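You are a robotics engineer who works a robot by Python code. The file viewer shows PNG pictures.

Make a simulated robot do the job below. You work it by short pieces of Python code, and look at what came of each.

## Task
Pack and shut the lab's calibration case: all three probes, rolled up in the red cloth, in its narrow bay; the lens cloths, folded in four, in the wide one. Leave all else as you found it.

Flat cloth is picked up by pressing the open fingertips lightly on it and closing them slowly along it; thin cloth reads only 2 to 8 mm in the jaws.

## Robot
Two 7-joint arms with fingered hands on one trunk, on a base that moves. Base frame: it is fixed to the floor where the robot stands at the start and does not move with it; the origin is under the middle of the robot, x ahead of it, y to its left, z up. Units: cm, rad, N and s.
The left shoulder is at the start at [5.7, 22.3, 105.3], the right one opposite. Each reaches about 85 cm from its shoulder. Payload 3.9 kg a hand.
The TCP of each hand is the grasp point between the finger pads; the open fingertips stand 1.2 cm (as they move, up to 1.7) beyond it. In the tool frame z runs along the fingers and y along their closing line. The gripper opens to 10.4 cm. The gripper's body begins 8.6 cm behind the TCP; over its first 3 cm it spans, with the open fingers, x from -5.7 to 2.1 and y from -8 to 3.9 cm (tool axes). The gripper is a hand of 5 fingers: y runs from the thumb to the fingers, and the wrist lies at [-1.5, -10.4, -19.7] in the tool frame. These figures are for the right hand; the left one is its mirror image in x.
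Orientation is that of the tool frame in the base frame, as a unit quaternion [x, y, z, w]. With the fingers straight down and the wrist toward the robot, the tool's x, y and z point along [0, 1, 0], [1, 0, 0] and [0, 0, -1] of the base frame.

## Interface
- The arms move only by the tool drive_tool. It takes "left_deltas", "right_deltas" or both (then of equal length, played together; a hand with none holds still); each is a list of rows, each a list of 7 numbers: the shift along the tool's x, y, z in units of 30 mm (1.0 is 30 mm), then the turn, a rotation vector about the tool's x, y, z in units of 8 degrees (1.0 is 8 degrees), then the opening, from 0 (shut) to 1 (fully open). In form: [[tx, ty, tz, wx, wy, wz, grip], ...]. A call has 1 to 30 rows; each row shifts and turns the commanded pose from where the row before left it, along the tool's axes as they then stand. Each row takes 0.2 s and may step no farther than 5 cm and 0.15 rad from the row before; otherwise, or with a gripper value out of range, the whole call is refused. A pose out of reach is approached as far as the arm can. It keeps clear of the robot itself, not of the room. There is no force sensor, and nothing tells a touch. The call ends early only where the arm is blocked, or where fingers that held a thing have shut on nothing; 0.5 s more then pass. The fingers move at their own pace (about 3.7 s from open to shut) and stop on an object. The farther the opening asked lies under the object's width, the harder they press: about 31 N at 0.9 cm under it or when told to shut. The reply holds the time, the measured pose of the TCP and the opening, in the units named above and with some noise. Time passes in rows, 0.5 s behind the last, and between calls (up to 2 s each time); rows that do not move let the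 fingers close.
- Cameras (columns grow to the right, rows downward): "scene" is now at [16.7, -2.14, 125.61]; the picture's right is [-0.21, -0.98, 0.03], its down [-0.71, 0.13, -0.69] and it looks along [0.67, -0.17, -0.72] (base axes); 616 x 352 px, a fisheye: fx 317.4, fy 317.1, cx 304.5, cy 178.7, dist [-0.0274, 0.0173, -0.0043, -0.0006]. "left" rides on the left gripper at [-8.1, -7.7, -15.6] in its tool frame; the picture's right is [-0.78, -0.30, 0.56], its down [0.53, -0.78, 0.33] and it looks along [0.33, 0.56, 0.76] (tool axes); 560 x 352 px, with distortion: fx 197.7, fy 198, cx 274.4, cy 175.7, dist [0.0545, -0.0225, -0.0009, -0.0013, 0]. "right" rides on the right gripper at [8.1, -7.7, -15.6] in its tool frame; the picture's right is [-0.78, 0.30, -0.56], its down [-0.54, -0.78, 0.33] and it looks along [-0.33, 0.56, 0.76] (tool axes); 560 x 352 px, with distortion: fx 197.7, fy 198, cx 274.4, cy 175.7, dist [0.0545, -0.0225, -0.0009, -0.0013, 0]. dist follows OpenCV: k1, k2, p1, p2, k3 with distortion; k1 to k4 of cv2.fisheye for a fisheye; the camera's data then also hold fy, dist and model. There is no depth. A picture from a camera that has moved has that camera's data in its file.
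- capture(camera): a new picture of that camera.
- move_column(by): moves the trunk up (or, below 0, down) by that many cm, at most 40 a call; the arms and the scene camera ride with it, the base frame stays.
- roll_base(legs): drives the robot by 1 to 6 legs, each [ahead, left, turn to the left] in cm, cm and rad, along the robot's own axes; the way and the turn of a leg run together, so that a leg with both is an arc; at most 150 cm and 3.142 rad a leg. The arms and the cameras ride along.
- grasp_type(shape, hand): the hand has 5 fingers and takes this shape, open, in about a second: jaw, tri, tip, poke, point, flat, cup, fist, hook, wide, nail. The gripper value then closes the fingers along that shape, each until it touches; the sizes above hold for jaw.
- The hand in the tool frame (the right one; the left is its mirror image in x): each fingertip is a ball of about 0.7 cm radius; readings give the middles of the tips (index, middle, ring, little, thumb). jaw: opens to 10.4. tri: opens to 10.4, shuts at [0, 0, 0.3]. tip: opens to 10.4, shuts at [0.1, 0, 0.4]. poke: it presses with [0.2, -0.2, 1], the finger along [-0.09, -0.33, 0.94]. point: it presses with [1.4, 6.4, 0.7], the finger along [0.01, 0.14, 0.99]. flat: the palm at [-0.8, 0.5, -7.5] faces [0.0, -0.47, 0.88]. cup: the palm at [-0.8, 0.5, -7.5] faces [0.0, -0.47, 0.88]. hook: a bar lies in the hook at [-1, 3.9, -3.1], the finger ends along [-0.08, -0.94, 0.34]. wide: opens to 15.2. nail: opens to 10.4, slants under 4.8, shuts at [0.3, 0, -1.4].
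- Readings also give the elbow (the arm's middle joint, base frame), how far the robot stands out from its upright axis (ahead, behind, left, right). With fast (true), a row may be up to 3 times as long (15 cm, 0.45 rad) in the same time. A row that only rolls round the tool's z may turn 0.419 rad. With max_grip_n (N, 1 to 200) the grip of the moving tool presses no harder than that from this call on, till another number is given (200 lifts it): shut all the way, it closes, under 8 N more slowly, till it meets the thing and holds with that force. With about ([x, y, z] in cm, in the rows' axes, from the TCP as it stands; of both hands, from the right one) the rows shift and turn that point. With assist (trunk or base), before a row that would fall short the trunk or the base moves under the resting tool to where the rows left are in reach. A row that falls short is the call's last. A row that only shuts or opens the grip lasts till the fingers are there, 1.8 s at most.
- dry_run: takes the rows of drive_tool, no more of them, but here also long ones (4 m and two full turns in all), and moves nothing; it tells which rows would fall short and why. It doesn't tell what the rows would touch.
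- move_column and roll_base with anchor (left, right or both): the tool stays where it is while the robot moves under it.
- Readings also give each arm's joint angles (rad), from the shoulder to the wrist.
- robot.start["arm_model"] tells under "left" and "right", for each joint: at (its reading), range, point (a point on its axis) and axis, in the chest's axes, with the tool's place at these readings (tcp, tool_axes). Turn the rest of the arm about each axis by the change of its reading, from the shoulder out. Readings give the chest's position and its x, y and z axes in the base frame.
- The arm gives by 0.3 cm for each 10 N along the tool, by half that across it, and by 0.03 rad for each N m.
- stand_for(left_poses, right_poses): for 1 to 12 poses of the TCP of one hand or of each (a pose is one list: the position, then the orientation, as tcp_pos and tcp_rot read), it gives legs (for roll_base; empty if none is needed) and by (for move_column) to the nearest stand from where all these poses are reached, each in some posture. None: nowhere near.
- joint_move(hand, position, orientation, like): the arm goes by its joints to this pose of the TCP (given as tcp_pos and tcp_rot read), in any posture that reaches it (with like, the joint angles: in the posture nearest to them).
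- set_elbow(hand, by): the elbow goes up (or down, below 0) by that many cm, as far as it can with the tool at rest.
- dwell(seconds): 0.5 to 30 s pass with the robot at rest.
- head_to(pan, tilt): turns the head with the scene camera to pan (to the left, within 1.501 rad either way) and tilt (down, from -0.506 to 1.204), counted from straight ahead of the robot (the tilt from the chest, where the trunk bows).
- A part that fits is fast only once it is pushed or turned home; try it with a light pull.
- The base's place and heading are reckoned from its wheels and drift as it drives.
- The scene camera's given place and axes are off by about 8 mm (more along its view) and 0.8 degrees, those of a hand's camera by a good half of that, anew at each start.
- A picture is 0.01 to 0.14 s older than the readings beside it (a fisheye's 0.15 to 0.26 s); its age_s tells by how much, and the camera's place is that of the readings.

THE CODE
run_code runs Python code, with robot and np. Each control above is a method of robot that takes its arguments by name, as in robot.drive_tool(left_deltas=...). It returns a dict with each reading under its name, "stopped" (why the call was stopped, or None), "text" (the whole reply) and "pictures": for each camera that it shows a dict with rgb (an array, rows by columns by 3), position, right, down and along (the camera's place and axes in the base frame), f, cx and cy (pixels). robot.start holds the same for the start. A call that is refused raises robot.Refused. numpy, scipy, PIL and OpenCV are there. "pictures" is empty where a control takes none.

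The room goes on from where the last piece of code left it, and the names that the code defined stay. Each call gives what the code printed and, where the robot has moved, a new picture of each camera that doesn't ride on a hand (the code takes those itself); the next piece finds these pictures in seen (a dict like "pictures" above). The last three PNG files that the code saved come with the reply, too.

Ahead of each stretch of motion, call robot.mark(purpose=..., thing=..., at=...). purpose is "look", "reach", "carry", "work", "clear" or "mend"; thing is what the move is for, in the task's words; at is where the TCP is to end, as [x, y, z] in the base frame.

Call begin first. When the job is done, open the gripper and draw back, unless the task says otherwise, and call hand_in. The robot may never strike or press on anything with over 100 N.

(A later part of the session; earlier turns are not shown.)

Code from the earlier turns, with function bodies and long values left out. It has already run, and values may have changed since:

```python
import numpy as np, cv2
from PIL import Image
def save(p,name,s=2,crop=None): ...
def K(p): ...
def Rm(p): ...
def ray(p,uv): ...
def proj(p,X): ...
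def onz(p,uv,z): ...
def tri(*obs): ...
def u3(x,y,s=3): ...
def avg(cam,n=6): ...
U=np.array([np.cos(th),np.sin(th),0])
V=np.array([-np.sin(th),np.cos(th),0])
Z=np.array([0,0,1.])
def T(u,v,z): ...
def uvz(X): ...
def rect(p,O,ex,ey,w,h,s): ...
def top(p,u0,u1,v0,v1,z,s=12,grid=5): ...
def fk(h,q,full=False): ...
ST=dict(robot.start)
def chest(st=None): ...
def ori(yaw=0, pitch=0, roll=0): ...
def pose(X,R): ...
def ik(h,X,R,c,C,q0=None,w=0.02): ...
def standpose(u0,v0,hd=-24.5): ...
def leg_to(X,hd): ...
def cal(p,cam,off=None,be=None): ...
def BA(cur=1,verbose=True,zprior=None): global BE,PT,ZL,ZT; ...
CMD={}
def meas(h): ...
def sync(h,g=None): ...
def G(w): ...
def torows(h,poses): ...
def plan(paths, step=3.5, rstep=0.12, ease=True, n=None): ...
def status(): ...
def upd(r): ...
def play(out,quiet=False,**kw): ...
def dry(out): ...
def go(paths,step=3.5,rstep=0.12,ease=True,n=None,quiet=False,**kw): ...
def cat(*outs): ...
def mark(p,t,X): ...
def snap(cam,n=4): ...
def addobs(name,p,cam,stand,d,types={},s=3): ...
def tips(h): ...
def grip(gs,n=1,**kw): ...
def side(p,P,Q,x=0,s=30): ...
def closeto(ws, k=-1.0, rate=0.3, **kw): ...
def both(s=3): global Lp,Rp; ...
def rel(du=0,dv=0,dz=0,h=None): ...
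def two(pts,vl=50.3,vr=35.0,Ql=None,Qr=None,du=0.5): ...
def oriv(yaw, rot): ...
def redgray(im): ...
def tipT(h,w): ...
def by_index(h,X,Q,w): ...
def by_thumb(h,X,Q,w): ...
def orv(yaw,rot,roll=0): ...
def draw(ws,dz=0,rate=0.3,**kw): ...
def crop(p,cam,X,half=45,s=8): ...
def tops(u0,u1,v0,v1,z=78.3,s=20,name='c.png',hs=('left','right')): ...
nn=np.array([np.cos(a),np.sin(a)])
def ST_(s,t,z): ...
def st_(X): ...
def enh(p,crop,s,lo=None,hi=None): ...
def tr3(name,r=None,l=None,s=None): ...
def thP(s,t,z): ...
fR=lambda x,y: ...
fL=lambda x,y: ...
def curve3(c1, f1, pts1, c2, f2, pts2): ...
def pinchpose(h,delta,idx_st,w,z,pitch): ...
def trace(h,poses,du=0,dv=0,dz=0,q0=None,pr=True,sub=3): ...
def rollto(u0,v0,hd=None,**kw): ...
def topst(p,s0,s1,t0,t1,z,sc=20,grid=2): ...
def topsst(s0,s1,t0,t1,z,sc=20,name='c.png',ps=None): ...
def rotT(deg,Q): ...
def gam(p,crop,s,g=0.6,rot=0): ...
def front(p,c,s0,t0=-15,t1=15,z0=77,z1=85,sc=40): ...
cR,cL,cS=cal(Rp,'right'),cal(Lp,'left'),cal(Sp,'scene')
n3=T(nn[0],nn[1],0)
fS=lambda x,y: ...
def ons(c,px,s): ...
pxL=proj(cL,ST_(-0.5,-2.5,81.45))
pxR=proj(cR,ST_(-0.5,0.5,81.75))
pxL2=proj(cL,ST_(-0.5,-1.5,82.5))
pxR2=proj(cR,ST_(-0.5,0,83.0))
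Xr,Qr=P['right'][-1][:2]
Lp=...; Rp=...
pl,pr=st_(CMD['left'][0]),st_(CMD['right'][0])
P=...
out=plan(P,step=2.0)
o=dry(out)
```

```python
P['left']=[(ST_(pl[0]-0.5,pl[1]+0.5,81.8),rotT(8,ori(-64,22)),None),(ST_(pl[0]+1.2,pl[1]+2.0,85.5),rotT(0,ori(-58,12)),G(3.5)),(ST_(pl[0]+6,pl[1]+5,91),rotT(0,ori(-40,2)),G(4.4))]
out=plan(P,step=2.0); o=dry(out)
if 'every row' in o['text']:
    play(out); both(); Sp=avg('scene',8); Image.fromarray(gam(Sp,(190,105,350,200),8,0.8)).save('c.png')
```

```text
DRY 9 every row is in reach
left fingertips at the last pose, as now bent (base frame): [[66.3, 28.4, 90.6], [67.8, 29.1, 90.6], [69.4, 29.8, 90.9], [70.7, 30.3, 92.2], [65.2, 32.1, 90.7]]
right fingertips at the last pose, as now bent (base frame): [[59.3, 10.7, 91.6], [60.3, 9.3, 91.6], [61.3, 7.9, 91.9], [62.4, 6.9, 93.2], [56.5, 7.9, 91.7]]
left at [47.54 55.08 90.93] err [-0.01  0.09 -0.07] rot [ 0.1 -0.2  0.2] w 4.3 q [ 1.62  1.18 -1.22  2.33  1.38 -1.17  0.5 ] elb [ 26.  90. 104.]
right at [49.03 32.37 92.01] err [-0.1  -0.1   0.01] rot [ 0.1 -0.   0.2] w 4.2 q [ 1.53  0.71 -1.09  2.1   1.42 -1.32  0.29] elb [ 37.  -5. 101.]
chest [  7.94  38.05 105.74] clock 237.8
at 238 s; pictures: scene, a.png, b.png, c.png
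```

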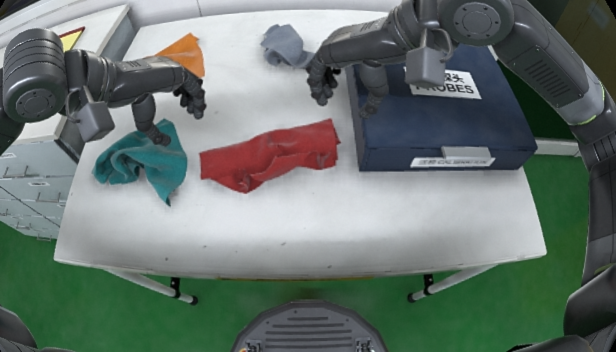

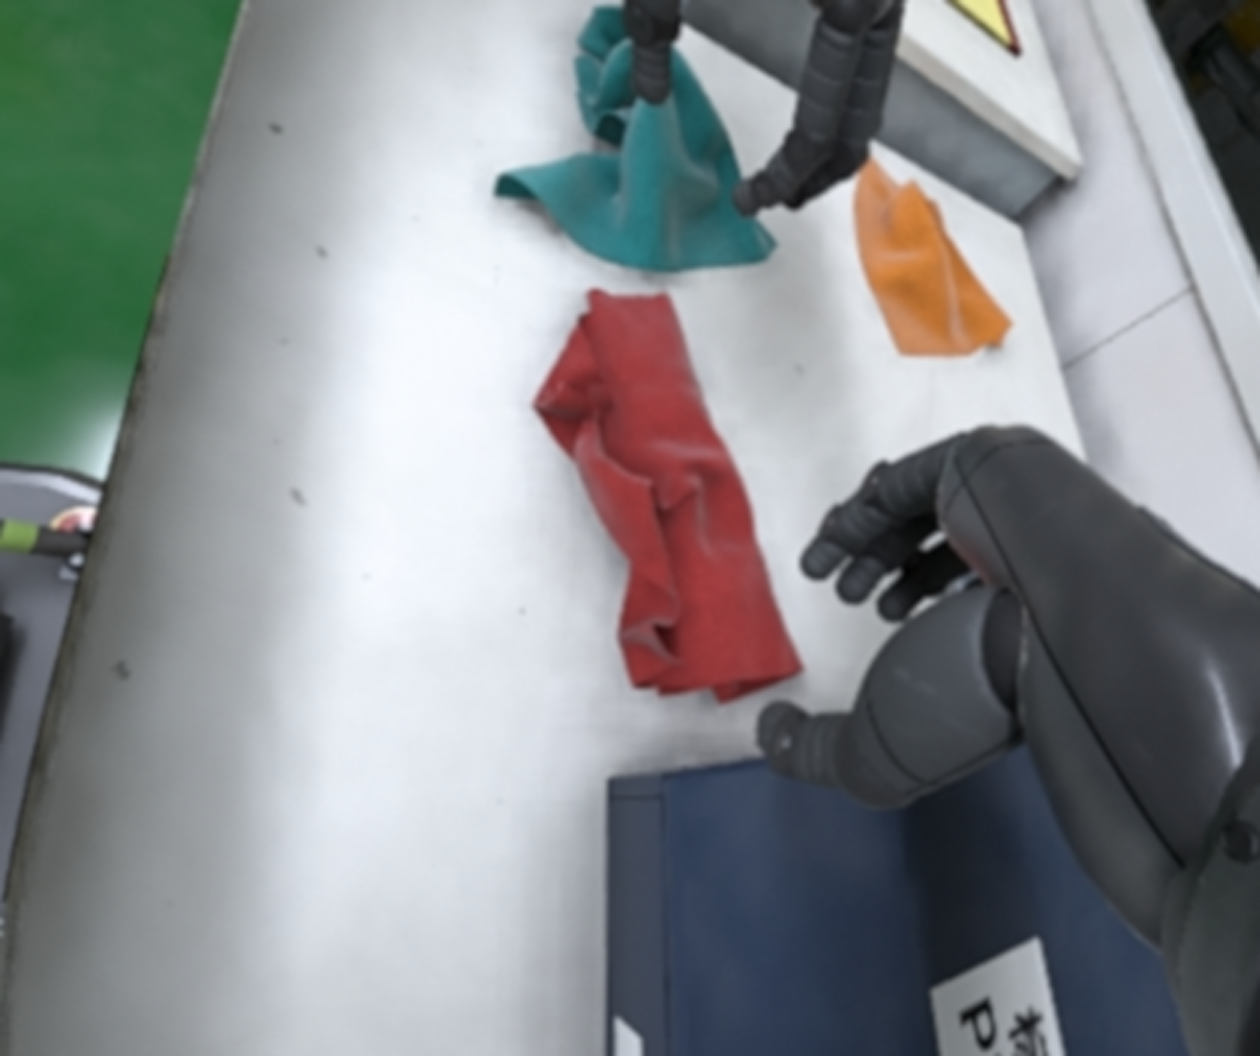

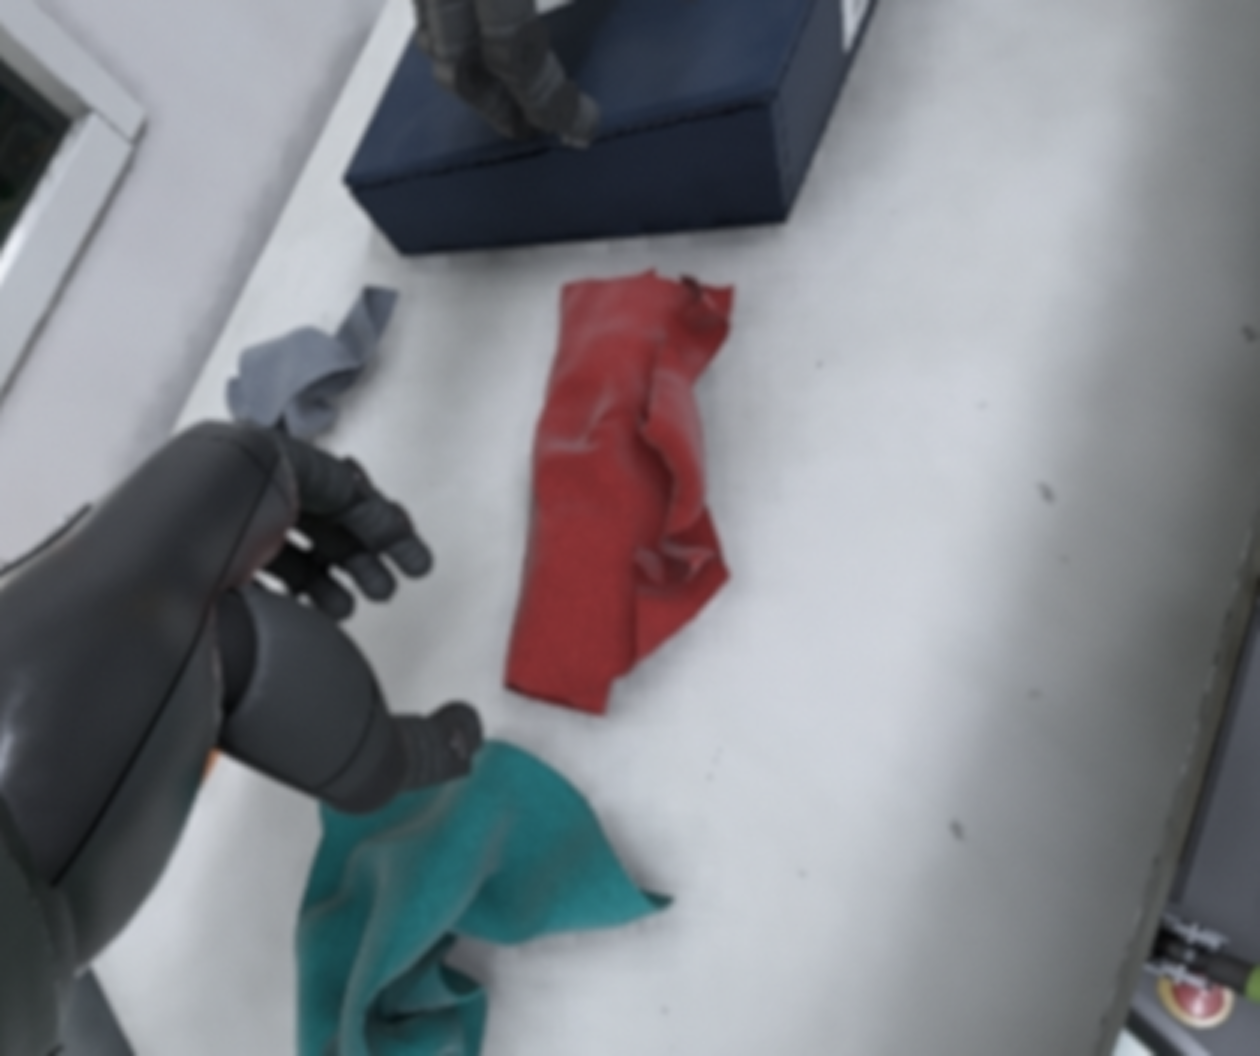

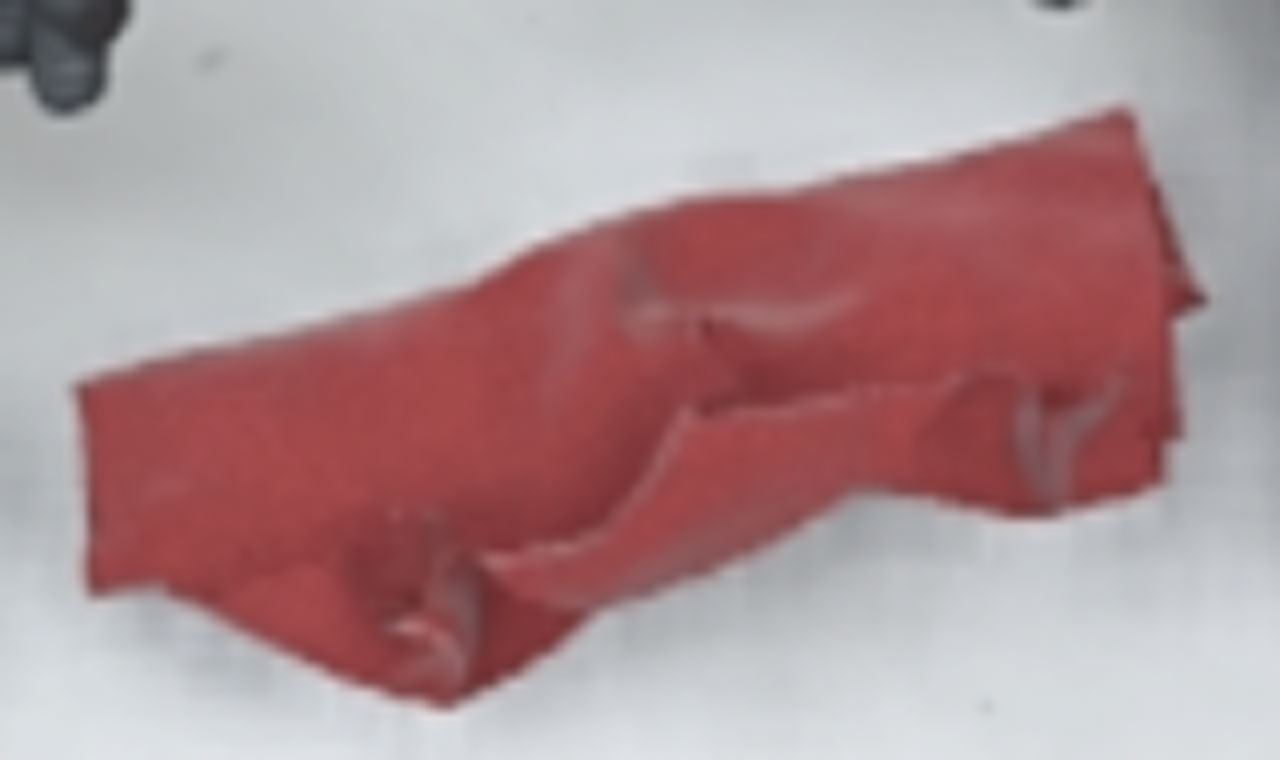

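```python
Rp=avg('right',12); Lp=avg('left',12); Sp=avg('scene',12)
def enh2(p,crop,s,rot=0):
    im=p['rgb'][crop[1]:crop[3],crop[0]:crop[2]].astype(float); m=(im[...,0]>im[...,1]*1.35)
    g=im[...,0]*0.5+im[...,1]*0.7; lo,hi=np.percentile(g[m],[0.3,99.7]); g=np.clip((g-lo)/(hi-lo),0,1)*255
    return np.ascontiguousarray(np.rot90(cv2.resize(g.astype(np.uint8),None,fx=s,fy=s,interpolation=cv2.INTER_CUBIC),rot))
Image.fromarray(enh2(Rp,(170,88,275,242),8,1)).save('a.png'); Image.fromarray(enh2(Lp,(300,82,395,245),8,-1)).save('b.png')
topsst(-9,9,-15,15,79.3,22)
```

```text
at 238 s; pictures: a.png, b.png, c.png
```

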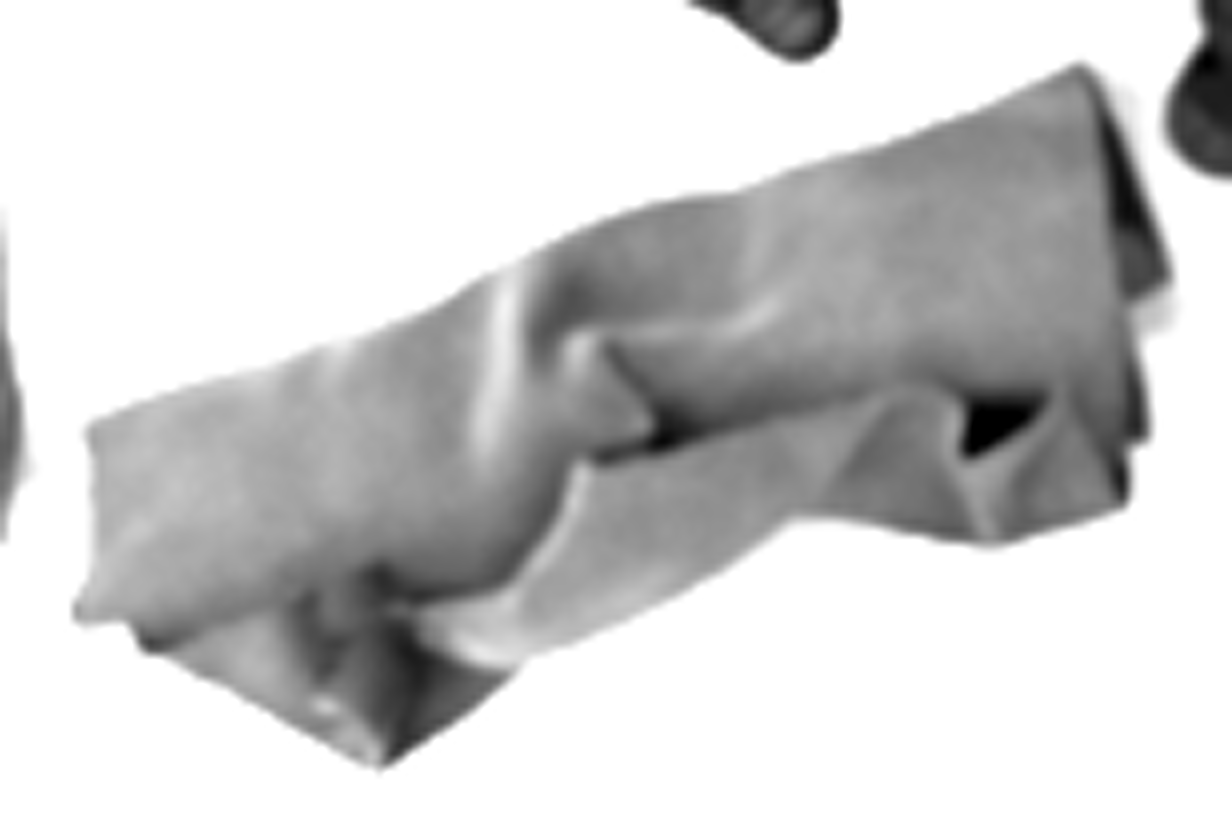

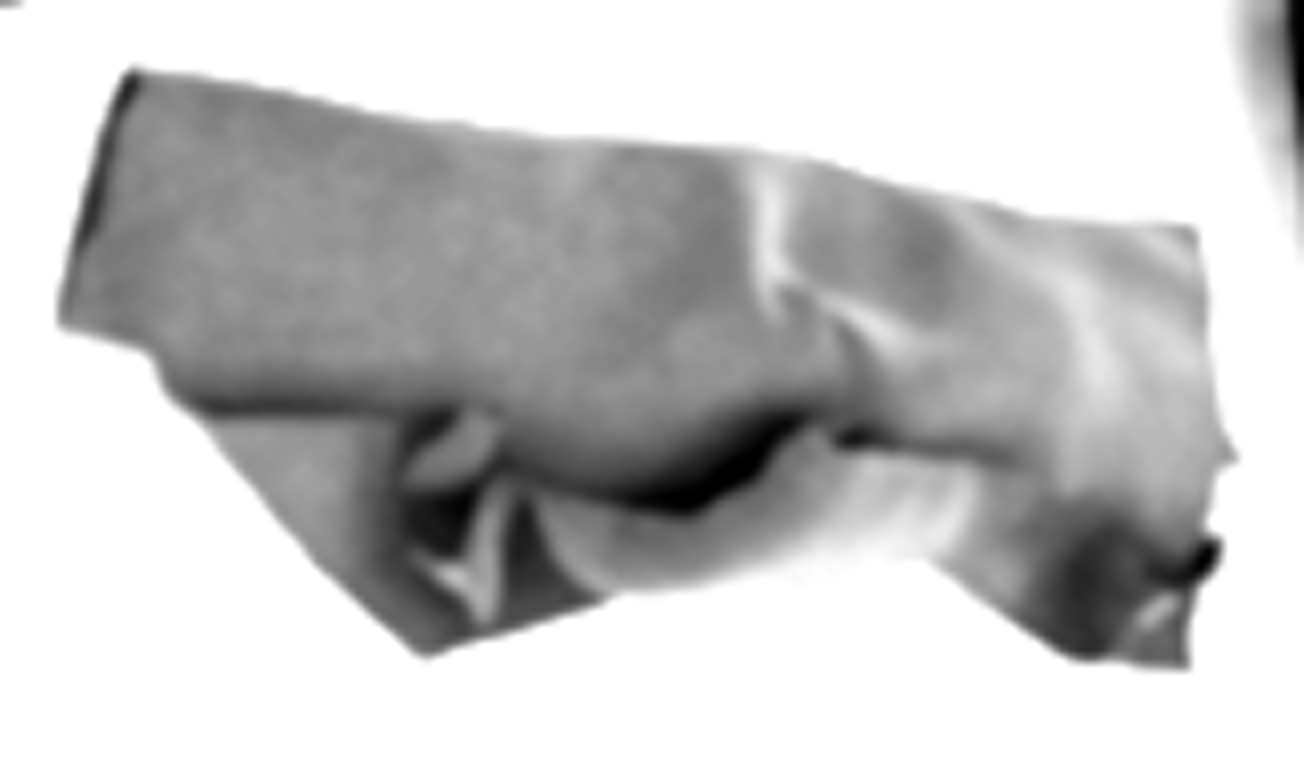

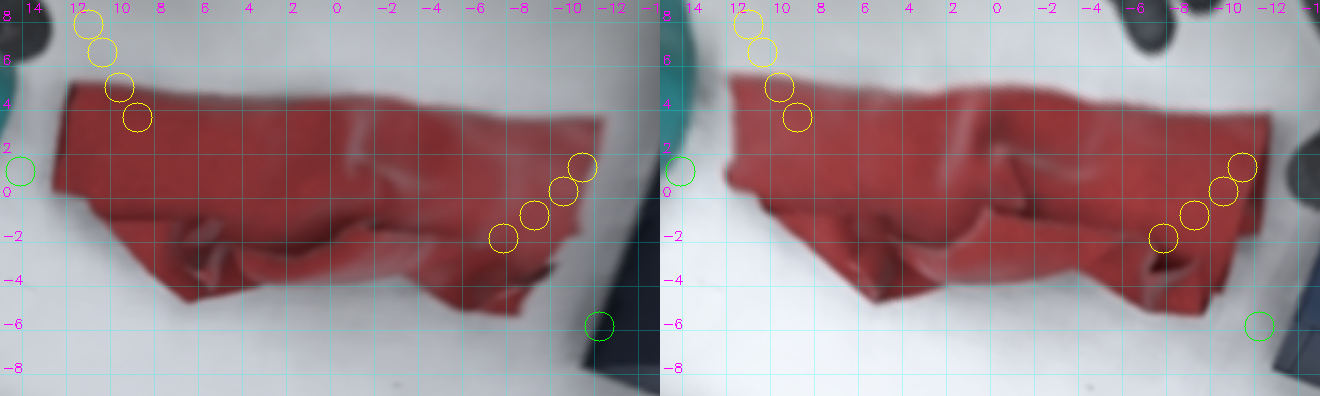

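```python
c_now,C_now=chest()
HU,HZ=73.7,85.7
def lidpt(a,r,h,v):
    # point at radius r from hinge along the lid, h above the lid plane, lid angle a (deg)
    a=np.radians(a); return T(HU-r*np.cos(a)+h*np.sin(a),v,HZ+r*np.sin(a)+h*np.cos(a))
for yaw,rot in((20,33),(30,33),(30,25),(40,30)):
    Q=oriv(yaw,rot); ps=[(by_thumb('right',T(41,11,86),Q,4),Q)]
    for a in(0,25,50,75,100,110): 
        Qa=oriv(yaw,rot); ps.append((by_thumb('right',lidpt(a,28.6,-1.2,11),Qa,4-a/40),Qa))
    print(yaw,rot,trace('right',ps,pr=(yaw==30 and rot==33)))
Image.fromarray(gam(Sp,(395,125,515,185),10,0.8)).save('a.png')
```

```text
20 33 (np.float64(5.1), np.float64(0.01))
   right [43. 12. 88.] [ 1.65  1.83 -1.8   2.5   0.6  -0.27  0.58] err 4.26
   right [47. 12. 86.] [ 1.42  1.65 -1.62  2.5   0.14 -0.49  1.04] err 1.64
   right [49. 12. 98.] [ 1.42  1.61 -1.01  2.5   1.02 -0.76  0.55] err 0.70
   right [ 56.  12. 108.] [ 1.66  1.29 -0.9   2.2   1.24 -1.07  0.35] err 0.00
   right [ 66.  12. 114.] [ 1.8   0.97 -0.95  1.73  1.25 -1.14  0.12] err 0.00
   right [ 78.  12. 115.] [ 1.86  0.67 -0.99  1.16  1.26 -1.04 -0.2 ] err 0.00
   right [ 83.  12. 114.] [ 1.88  0.53 -0.99  0.87  1.29 -0.97 -0.38] err 0.00
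30 33 (np.float64(4.26), np.float64(0.01))
30 25 (np.float64(3.4), np.float64(0.01))
40 30 (np.float64(3.15), np.float64(0.01))
at 238 s; pictures: a.png
```

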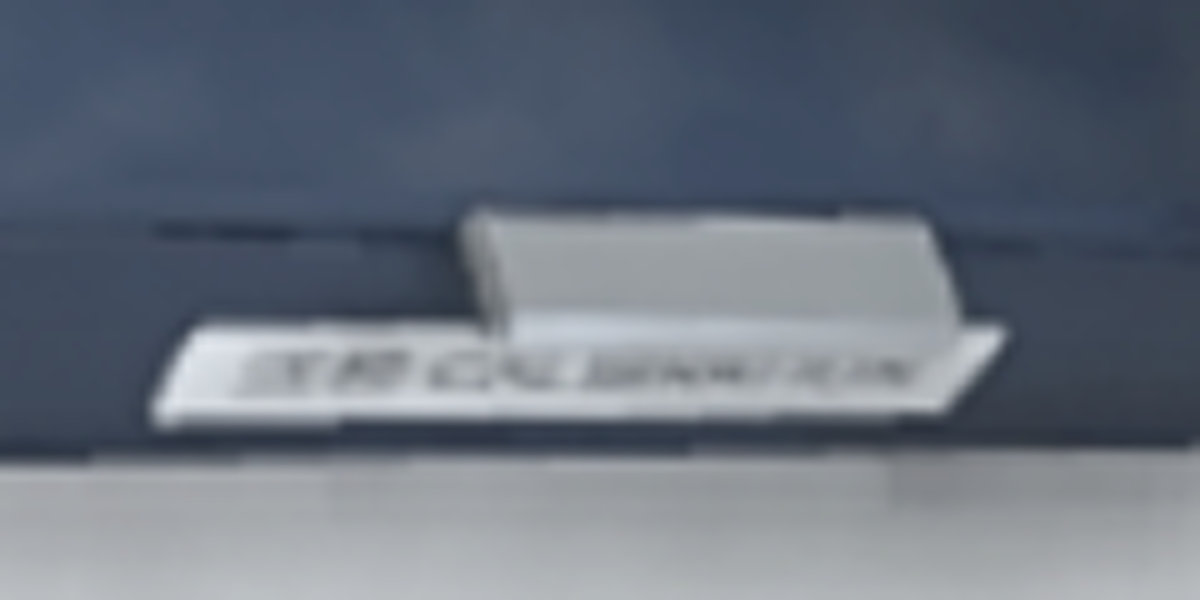

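```python
for du in(-6,-8):
  for yaw,rot in((20,33),(30,30),(15,25),(25,38)):
    Q=oriv(yaw,rot); ps=[(by_thumb('right',T(41.5,11,85),Q,4),Q)]
    for a in(0,25,50,75,100,110): 
        Qa=oriv(yaw,rot); ps.append((by_thumb('right',lidpt(a,28.6,-1.2,11),Qa,4-a/40),Qa))
    print(du,yaw,rot,trace('right',ps,du=du,pr=(yaw==30)))
```

```text
-6 20 33 (np.float64(0.95), np.float64(0.01))
   right [43. 12. 86.] [ 1.26  1.57 -1.36  2.5   0.33 -0.64  0.93] err 0.01
   right [47. 12. 86.] [ 1.28  1.47 -1.35  2.38  0.39 -0.63  0.87] err 0.00
   right [49. 12. 98.] [ 1.58  1.42 -1.17  2.32  1.02 -0.84  0.5 ] err 0.00
   right [ 56.  12. 108.] [ 1.79  1.16 -1.1   1.97  1.26 -1.04  0.27] err 0.00
   right [ 66.  12. 114.] [ 1.91  0.84 -1.11  1.44  1.32 -1.07 -0.01] err 0.00
   right [ 78.  12. 115.] [ 1.99  0.42 -1.08  0.61  1.42 -0.98 -0.5 ] err 0.00
   right [ 83.  12. 114.] [ 2.04  0.2  -1.02  0.13  1.51 -0.87 -0.82] err 1.59
-6 30 30 (np.float64(1.59), np.float64(0.02))
-6 15 25 (np.float64(1.66), np.float64(0.01))
-6 25 38 (np.float64(0.95), np.float64(0.01))
-8 20 33 (np.float64(1.56), np.float64(0.03))
   right [43. 12. 86.] [ 1.19  1.51 -1.26  2.44  0.39 -0.64  0.88] err 0.01
   right [47. 12. 86.] [ 1.22  1.41 -1.27  2.32  0.44 -0.63  0.8 ] err 0.00
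   right [49. 12. 98.] [ 1.53  1.36 -1.12  2.25  1.02 -0.85  0.47] err 0.00
   right [ 56.  12. 108.] [ 1.75  1.1  -1.06  1.9   1.24 -1.05  0.22] err 0.00
   right [ 66.  12. 114.] [ 1.89  0.78 -1.08  1.34  1.31 -1.08 -0.07] err 0.00
   right [ 78.  12. 115.] [ 2.06  0.24 -0.99  0.2   1.45 -0.96 -0.76] err 0.05
   right [ 83.  12. 114.] [ 2.02  0.19 -0.99  0.13  1.48 -0.8  -0.82] err 2.96
-8 30 30 (np.float64(2.96), np.float64(0.08))
-8 15 25 (np.float64(3.03), np.float64(0.06))
-8 25 38 (np.float64(0.87), np.float64(0.03))
at 238 s; pictures: none, as the robot has not moved
```

```python
Qt=oriv(28,32); Pt=by_thumb('right',T(42.2,11.0,85.3),Qt,4.4)
mark('reach','tab of the case lid',Pt)
b0=uvz(np.r_[ST['robot x, y, heading'][:2],0]); rollto(b0[0]-6.5,b0[1],ST['robot x, y, heading'][2])
P={'right':[(T(45,21,91),oriv(42,20),G(4.4)),(Pt+Z*1.5,Qt,None),(Pt,None,None)]}
out=plan(P,step=3); o=dry(out)
for Pq,Qq,g in out['right']: print(uvz(Pq+Qq@np.array([-2.8,2.9,0])).round(1),uvz(Pq+Qq@tipT('right',4.4)[1]).round(1))
```

```text
roll None [-0.5  37.74  0.  ] -0.433
DRY 9 every row is in reach
right fingertips at the last pose, as now bent (base frame): [[48.1, -6.2, 87.8], [48.1, -7.8, 88.2], [48.0, -9.4, 88.9], [47.5, -10.6, 90.5], [43.0, -7.5, 85.3]]
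[47.  31.6 92.1] [41.5 28.1 91.5]
[47.7 29.3 92.3] [42.1 26.2 91.3]
[48.4 26.5 92.4] [42.6 23.8 90.9]
[48.8 23.2 92.4] [43.  21.  90.4]
[48.7 19.7 92.3] [43.  18.  89.7]
[48.3 15.6 92. ] [42.6 14.5 89. ]
[47.9 12.6 91.4] [42.3 11.9 88. ]
[47.6 11.3 90.6] [42.2 11.  87. ]
[47.6 11.3 89. ] [42.2 11.  85.3]
at 239 s; pictures: scene
```

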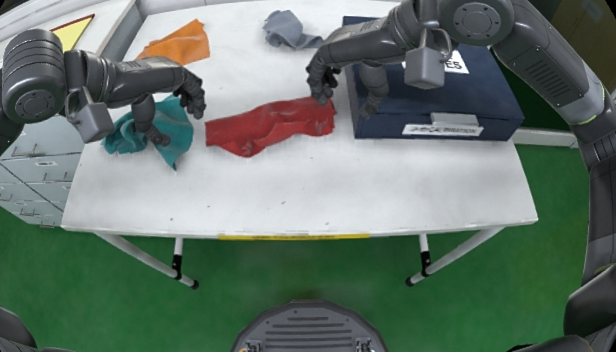

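```python
play(out)
Rp=avg('right',8); Sp=avg('scene',6); Lp=avg('left',6)
Image.fromarray(gam(Rp,(100,40,420,352),4,0.7)).save('a.png')
print(uvz(tips('right')).round(2))
cR=cal(Rp,'right'); print(uvz(cR['position']))
Image.fromarray(gam(Lp,(280,0,560,200),4,0.7)).save('b.png')
```

```text
left at [40.88 55.03 90.92] err [-0.04 -0.08  0.05] rot [0. 0. 0.] w 4.32 q [ 1.61  1.18 -1.23  2.33  1.38 -1.17  0.5 ] elb [ 20.  90. 104.]
right at [44.23 12.32 86.98] err [-0.05 -0.09  0.02] rot [ 0.  -0.   0.1] w 4.21 q [ 0.95  1.53 -1.04  2.48  0.28 -0.67  0.98] elb [  7. -17. 104.]
chest [  1.18  37.98 105.74] clock 241.7
[[46.42 14.26 87.83]
 [47.05 12.68 88.26]
 [47.56 11.18 88.88]
 [47.62 10.07 90.48]
 [42.24 10.87 85.43]]
[26.12 15.74 94.93]
at 242 s; pictures: scene, a.png, b.png
```

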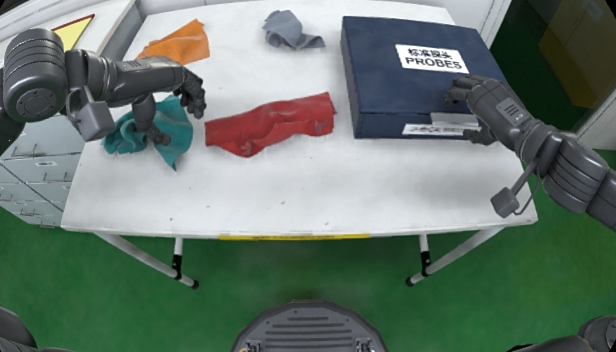

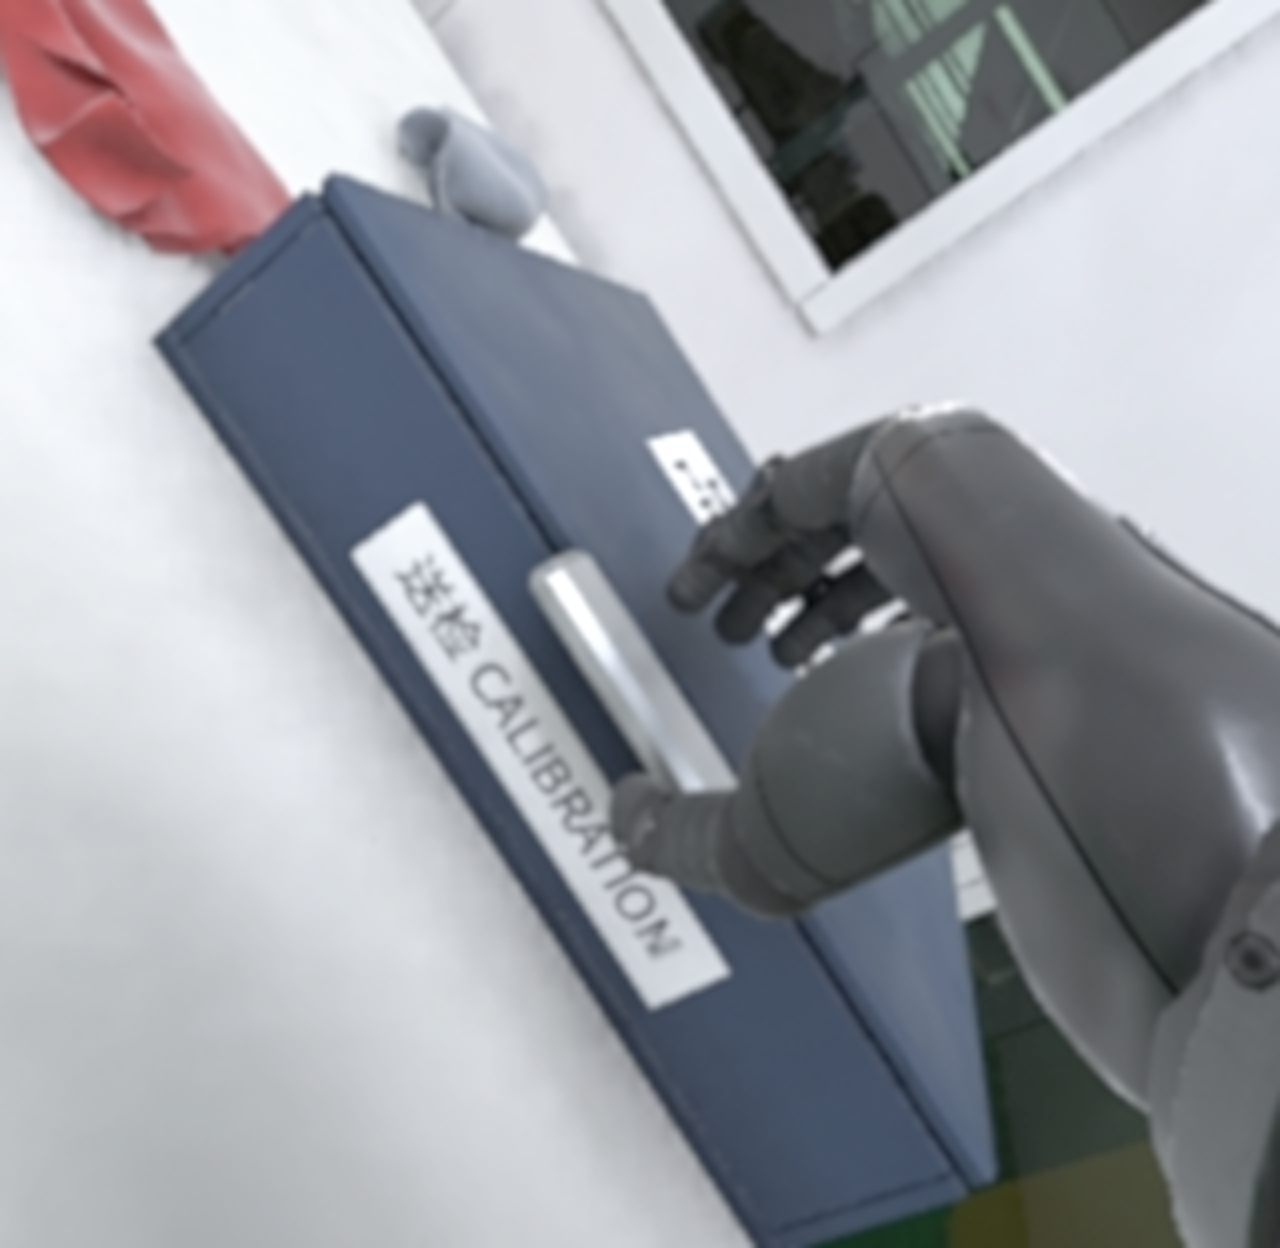

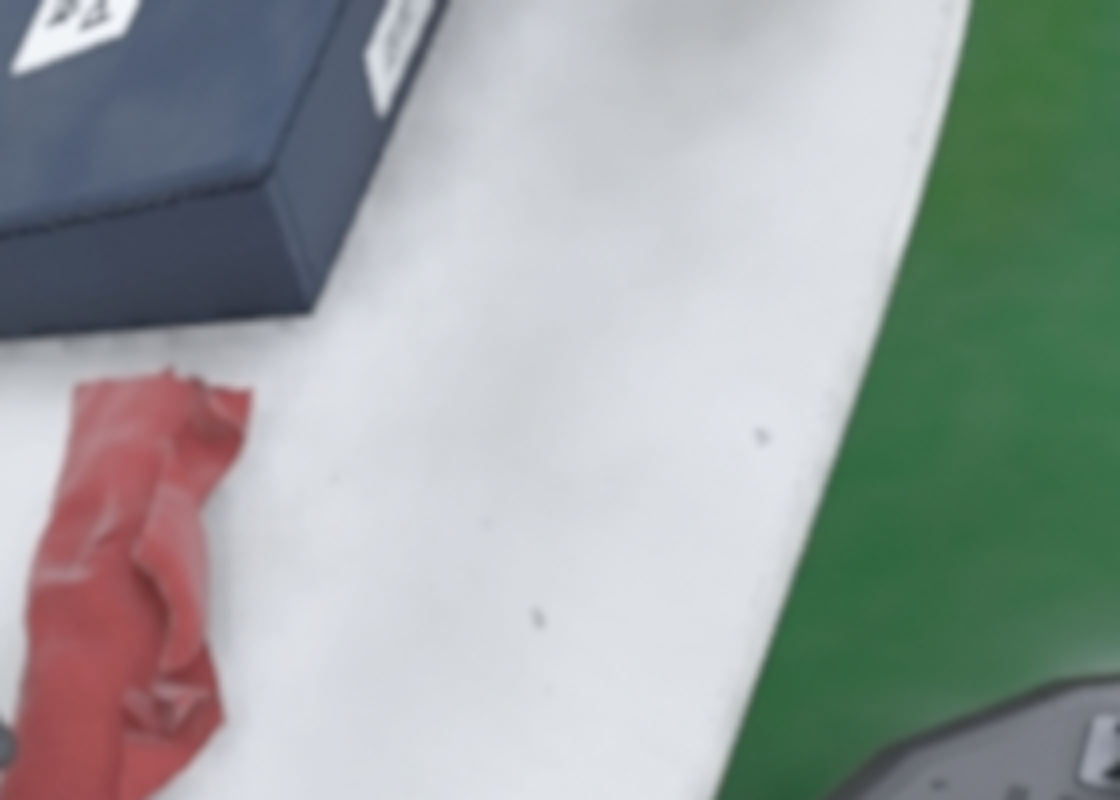

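```python
cS=cal(Sp,'scene')
fR=lambda x,y:(u3(x,y,4)[0]+100,u3(x,y,4)[1]+40)
def onu(c,px,u):
    d=ray(c,px); p=c['position']; k=(u-p@U)/(d@U); return uvz(p+d*k)
print('bottom L',uvz(onz(cR,fR(153,342),78.1)).round(2),'bottom mid',uvz(onz(cR,fR(752,1240),78.1)).round(2))
u0_=uvz(onz(cR,fR(153,342),78.1))[0]
for nm,px in(('wall top L',(305,193)),('lid bottom L',(322,190)),('lid top L',(335,173)),('wall top R',(966,1192)),('lid top R',(997,1172)),('tab root top',(582,550))): print(nm,onu(cR,fR(*px),46.25).round(2))
print('lid back L',uvz(onz(cR,fR(643,293),86.1)).round(2))
for u in(43.5,44,44.5): print(u,'tab front top',onu(cR,fR(555,570),u).round(2),'front bottom',onu(cR,fR(530,583),u).round(2))
Image.fromarray(gam(Sp,(410,90,510,150),12,0.8)).save('a.png')
Image.fromarray(gam(Rp,(215,160,305,270),10,0.8)).save('b.png')
im=rect(cS,T(80,34,86.1),-V,-U,44,42,20); Image.fromarray(top(cS,40,80,-10,34,86.1,20,2)).save('c.png')
```

```text
bottom L [46.34 28.51 78.1 ] bottom mid [46.12 -3.86 78.1 ]
wall top L [46.25 28.55 84.88]
lid bottom L [46.25 28.31 85.35]
lid top L [46.25 28.39 85.93]
wall top R [46.25 -4.58 84.93]
lid top R [46.25 -4.29 86.06]
tab root top [46.25 16.53 85.84]
lid back L [73.13 28.15 86.1 ]
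43.5 tab front top [43.5  16.39 86.2 ] front bottom [43.5  16.46 85.45]
44 tab front top [44.   16.4  85.95] front bottom [44.   16.48 85.18]
44.5 tab front top [44.5  16.42 85.7 ] front bottom [44.5  16.5  84.91]
at 242 s; pictures: a.png, b.png, c.png
```

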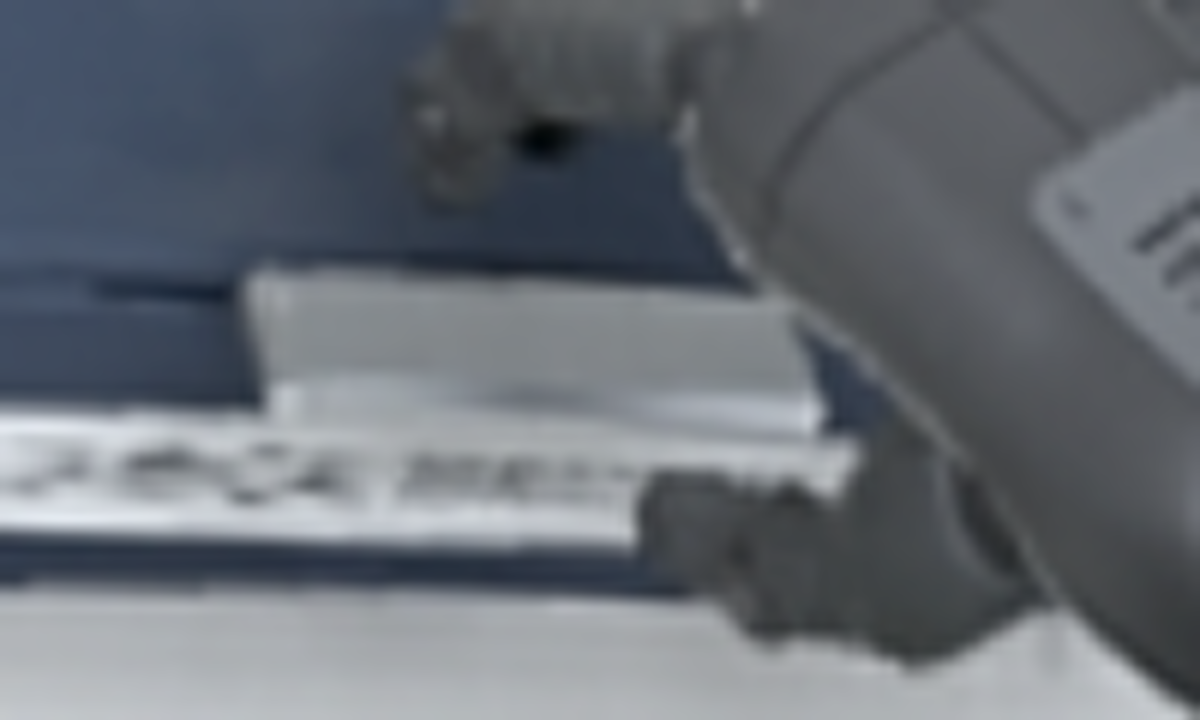

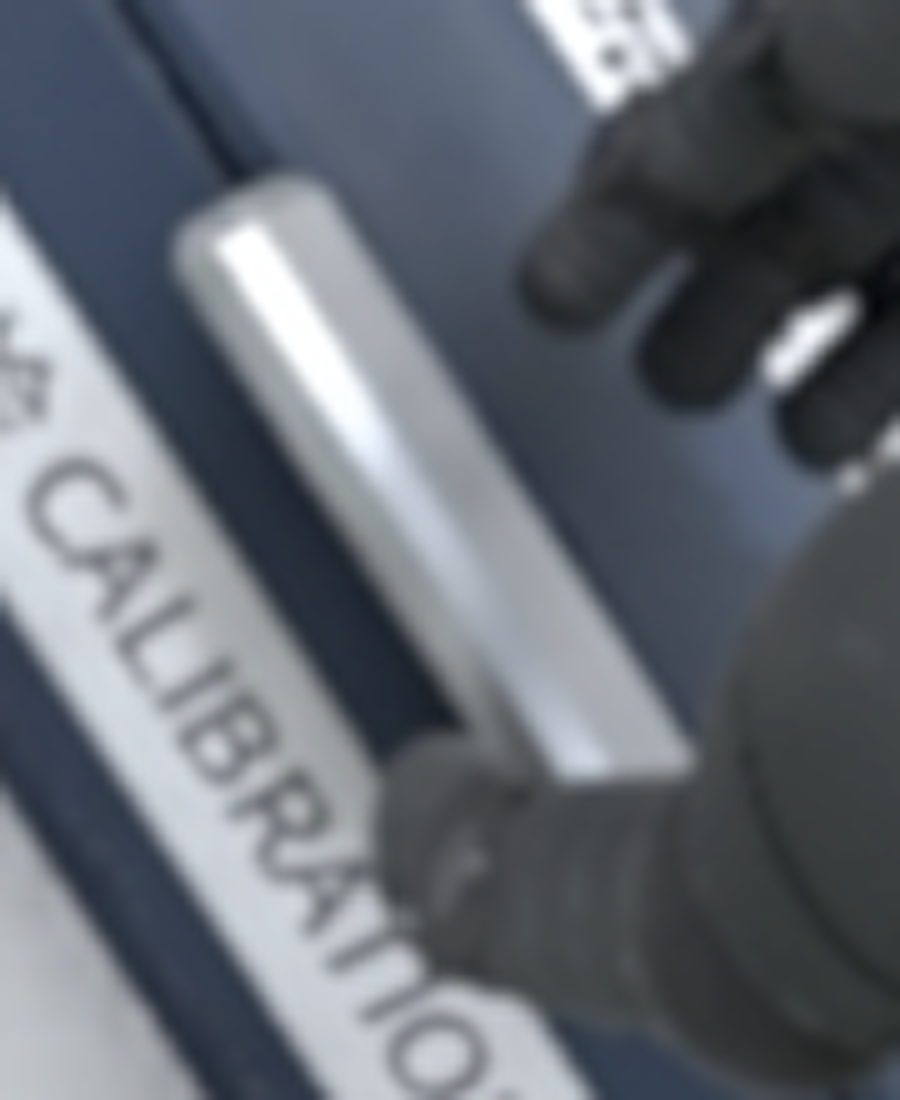

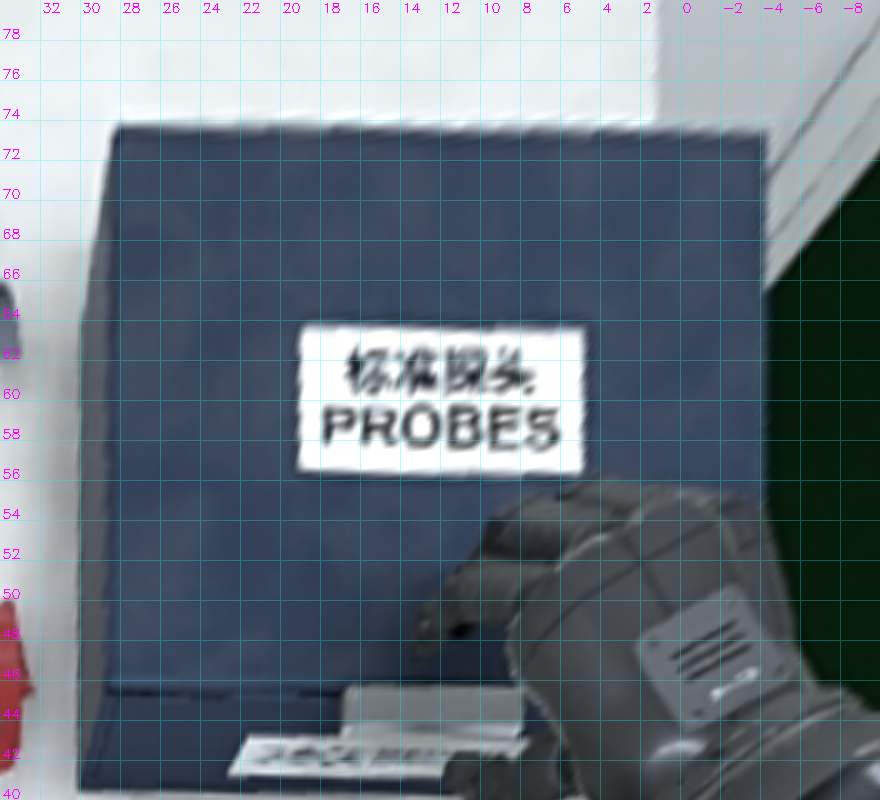

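```python
HU,HZ=73.7,85.3
W=[(by_thumb('right',T(42.8,11,83.9),Qt,6.0),Qt,G(6.0)),(by_thumb('right',T(43.9,11,83.4),Qt,7.0),Qt,G(7.0)),(by_thumb('right',T(45.0,11,83.4),Qt,7.0),Qt,G(7.0))]
out=plan({'right':W},n=8); o=dry(out)
if 'every row' in o['text']:
    play(out); print(uvz(tips('right')).round(2))
    Rp=avg('right',6); Image.fromarray(gam(Rp,(160,120,380,300),5,0.7)).save('a.png')
```

```text
DRY 8 every row is in reach
right fingertips at the last pose, as now bent (base frame): [[51.8, -7.2, 86.5], [51.8, -8.9, 86.9], [51.7, -10.4, 87.6], [51.2, -11.6, 89.2], [46.7, -8.5, 84.0]]
left at [40.81 55.03 90.94] err [-0.11 -0.08  0.07] rot [ 0.1 -0.1  0. ] w 4.32 q [ 1.61  1.18 -1.23  2.33  1.38 -1.16  0.5 ] elb [ 20.  90. 104.]
right at [47.84 13.   85.68] err [-0.22 -0.02  0.01] rot [-0.1  0.2 -0.1] w 7.15 q [ 0.97  1.39 -1.04  2.36  0.33 -0.69  0.88] elb [ 11. -16. 101.]
chest [  1.09  38.   105.74] clock 243.8
[[50.94 15.51 87.22]
 [51.62 13.99 87.57]
 [52.31 12.57 88.28]
 [51.94 11.2  89.65]
 [44.52 10.87 83.29]]
at 244 s; pictures: scene, a.png
```

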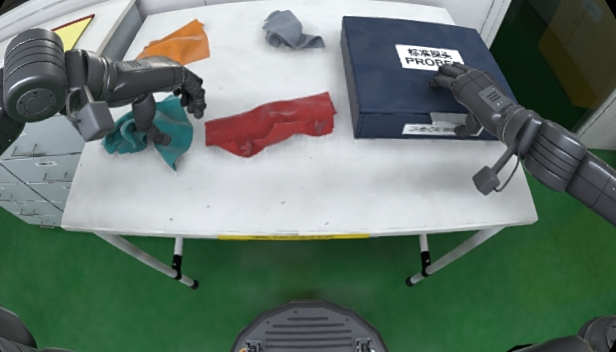

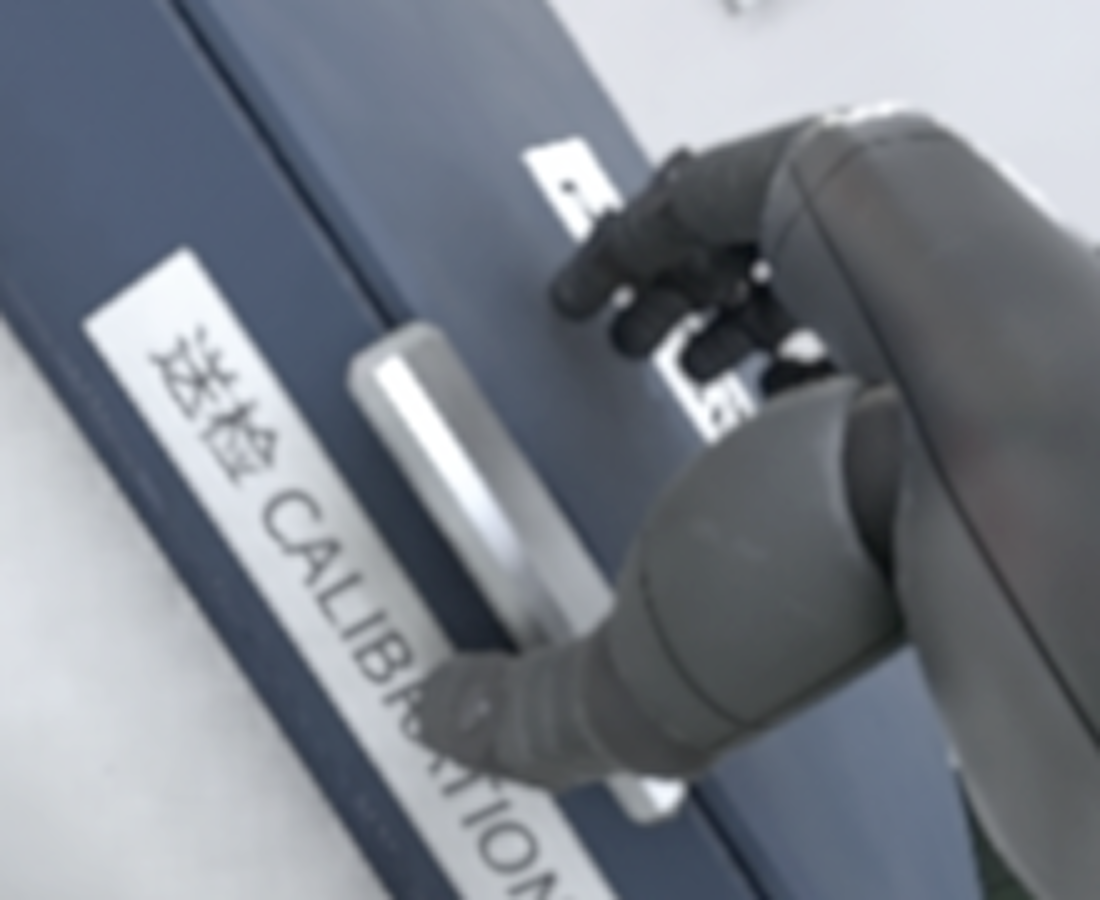

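```python
def lidway(a,r,h,w,rot,yaw=28,v=11):
    Q=oriv(yaw,rot); return (by_thumb('right',lidpt(a,r,h,v),Q,w),Q,G(w))
W=[lidway(3,28.65,-1.9,6.9,32),lidway(10,28.5,-1.6,5.8,33),lidway(20,28.4,-1.3,4.6,33),lidway(32,28.3,-1.1,3.7,32),lidway(45,28.2,-1.05,3.3,30),lidway(60,28.1,-1.05,3.2,28),lidway(75,28.0,-1.05,3.2,26)]
out=plan({'right':W},step=2.2); o=dry(out)
if 'every row' in o['text']:
    mark('work','open the lid of the case',W[-1][0])
    play(out); print(uvz(tips('right')).round(2))
    Rp=avg('right',8); Sp=avg('scene',8); Image.fromarray(gam(Rp,(0,0,560,352),2.5,0.7)).save('a.png'); Image.fromarray(gam(Sp,(320,0,560,160),5,0.7)).save('b.png')
```

```text
DRY 20 every row is in reach
right fingertips at the last pose, as now bent (base frame): [[70.1, -15.9, 114.4], [70.1, -17.6, 114.8], [70.1, -19.2, 115.4], [69.4, -20.3, 116.8], [62.0, -17.2, 111.2]]
left at [40.92 55.07 90.89] err [-0.   -0.04  0.02] rot [0. 0. 0.] w 4.32 q [ 1.62  1.18 -1.22  2.33  1.38 -1.17  0.5 ] elb [ 20.  90. 104.]
right at [ 67.13  12.05 113.23] err [-0.09 -0.07 -0.04] rot [ 0.2 -0.1  0.1] w 3.22 q [ 1.82  0.74 -0.93  1.34  1.23 -1.21 -0.03] elb [ 30.  -5. 108.]
chest [  1.31  38.03 105.74] clock 248.3
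[[ 68.86  13.63 113.63]
 [ 69.62  12.17 114.02]
 [ 70.15  10.65 114.66]
 [ 70.52   9.49 116.18]
 [ 65.44  10.98 112.03]]
at 248 s; pictures: scene, a.png, b.png
```

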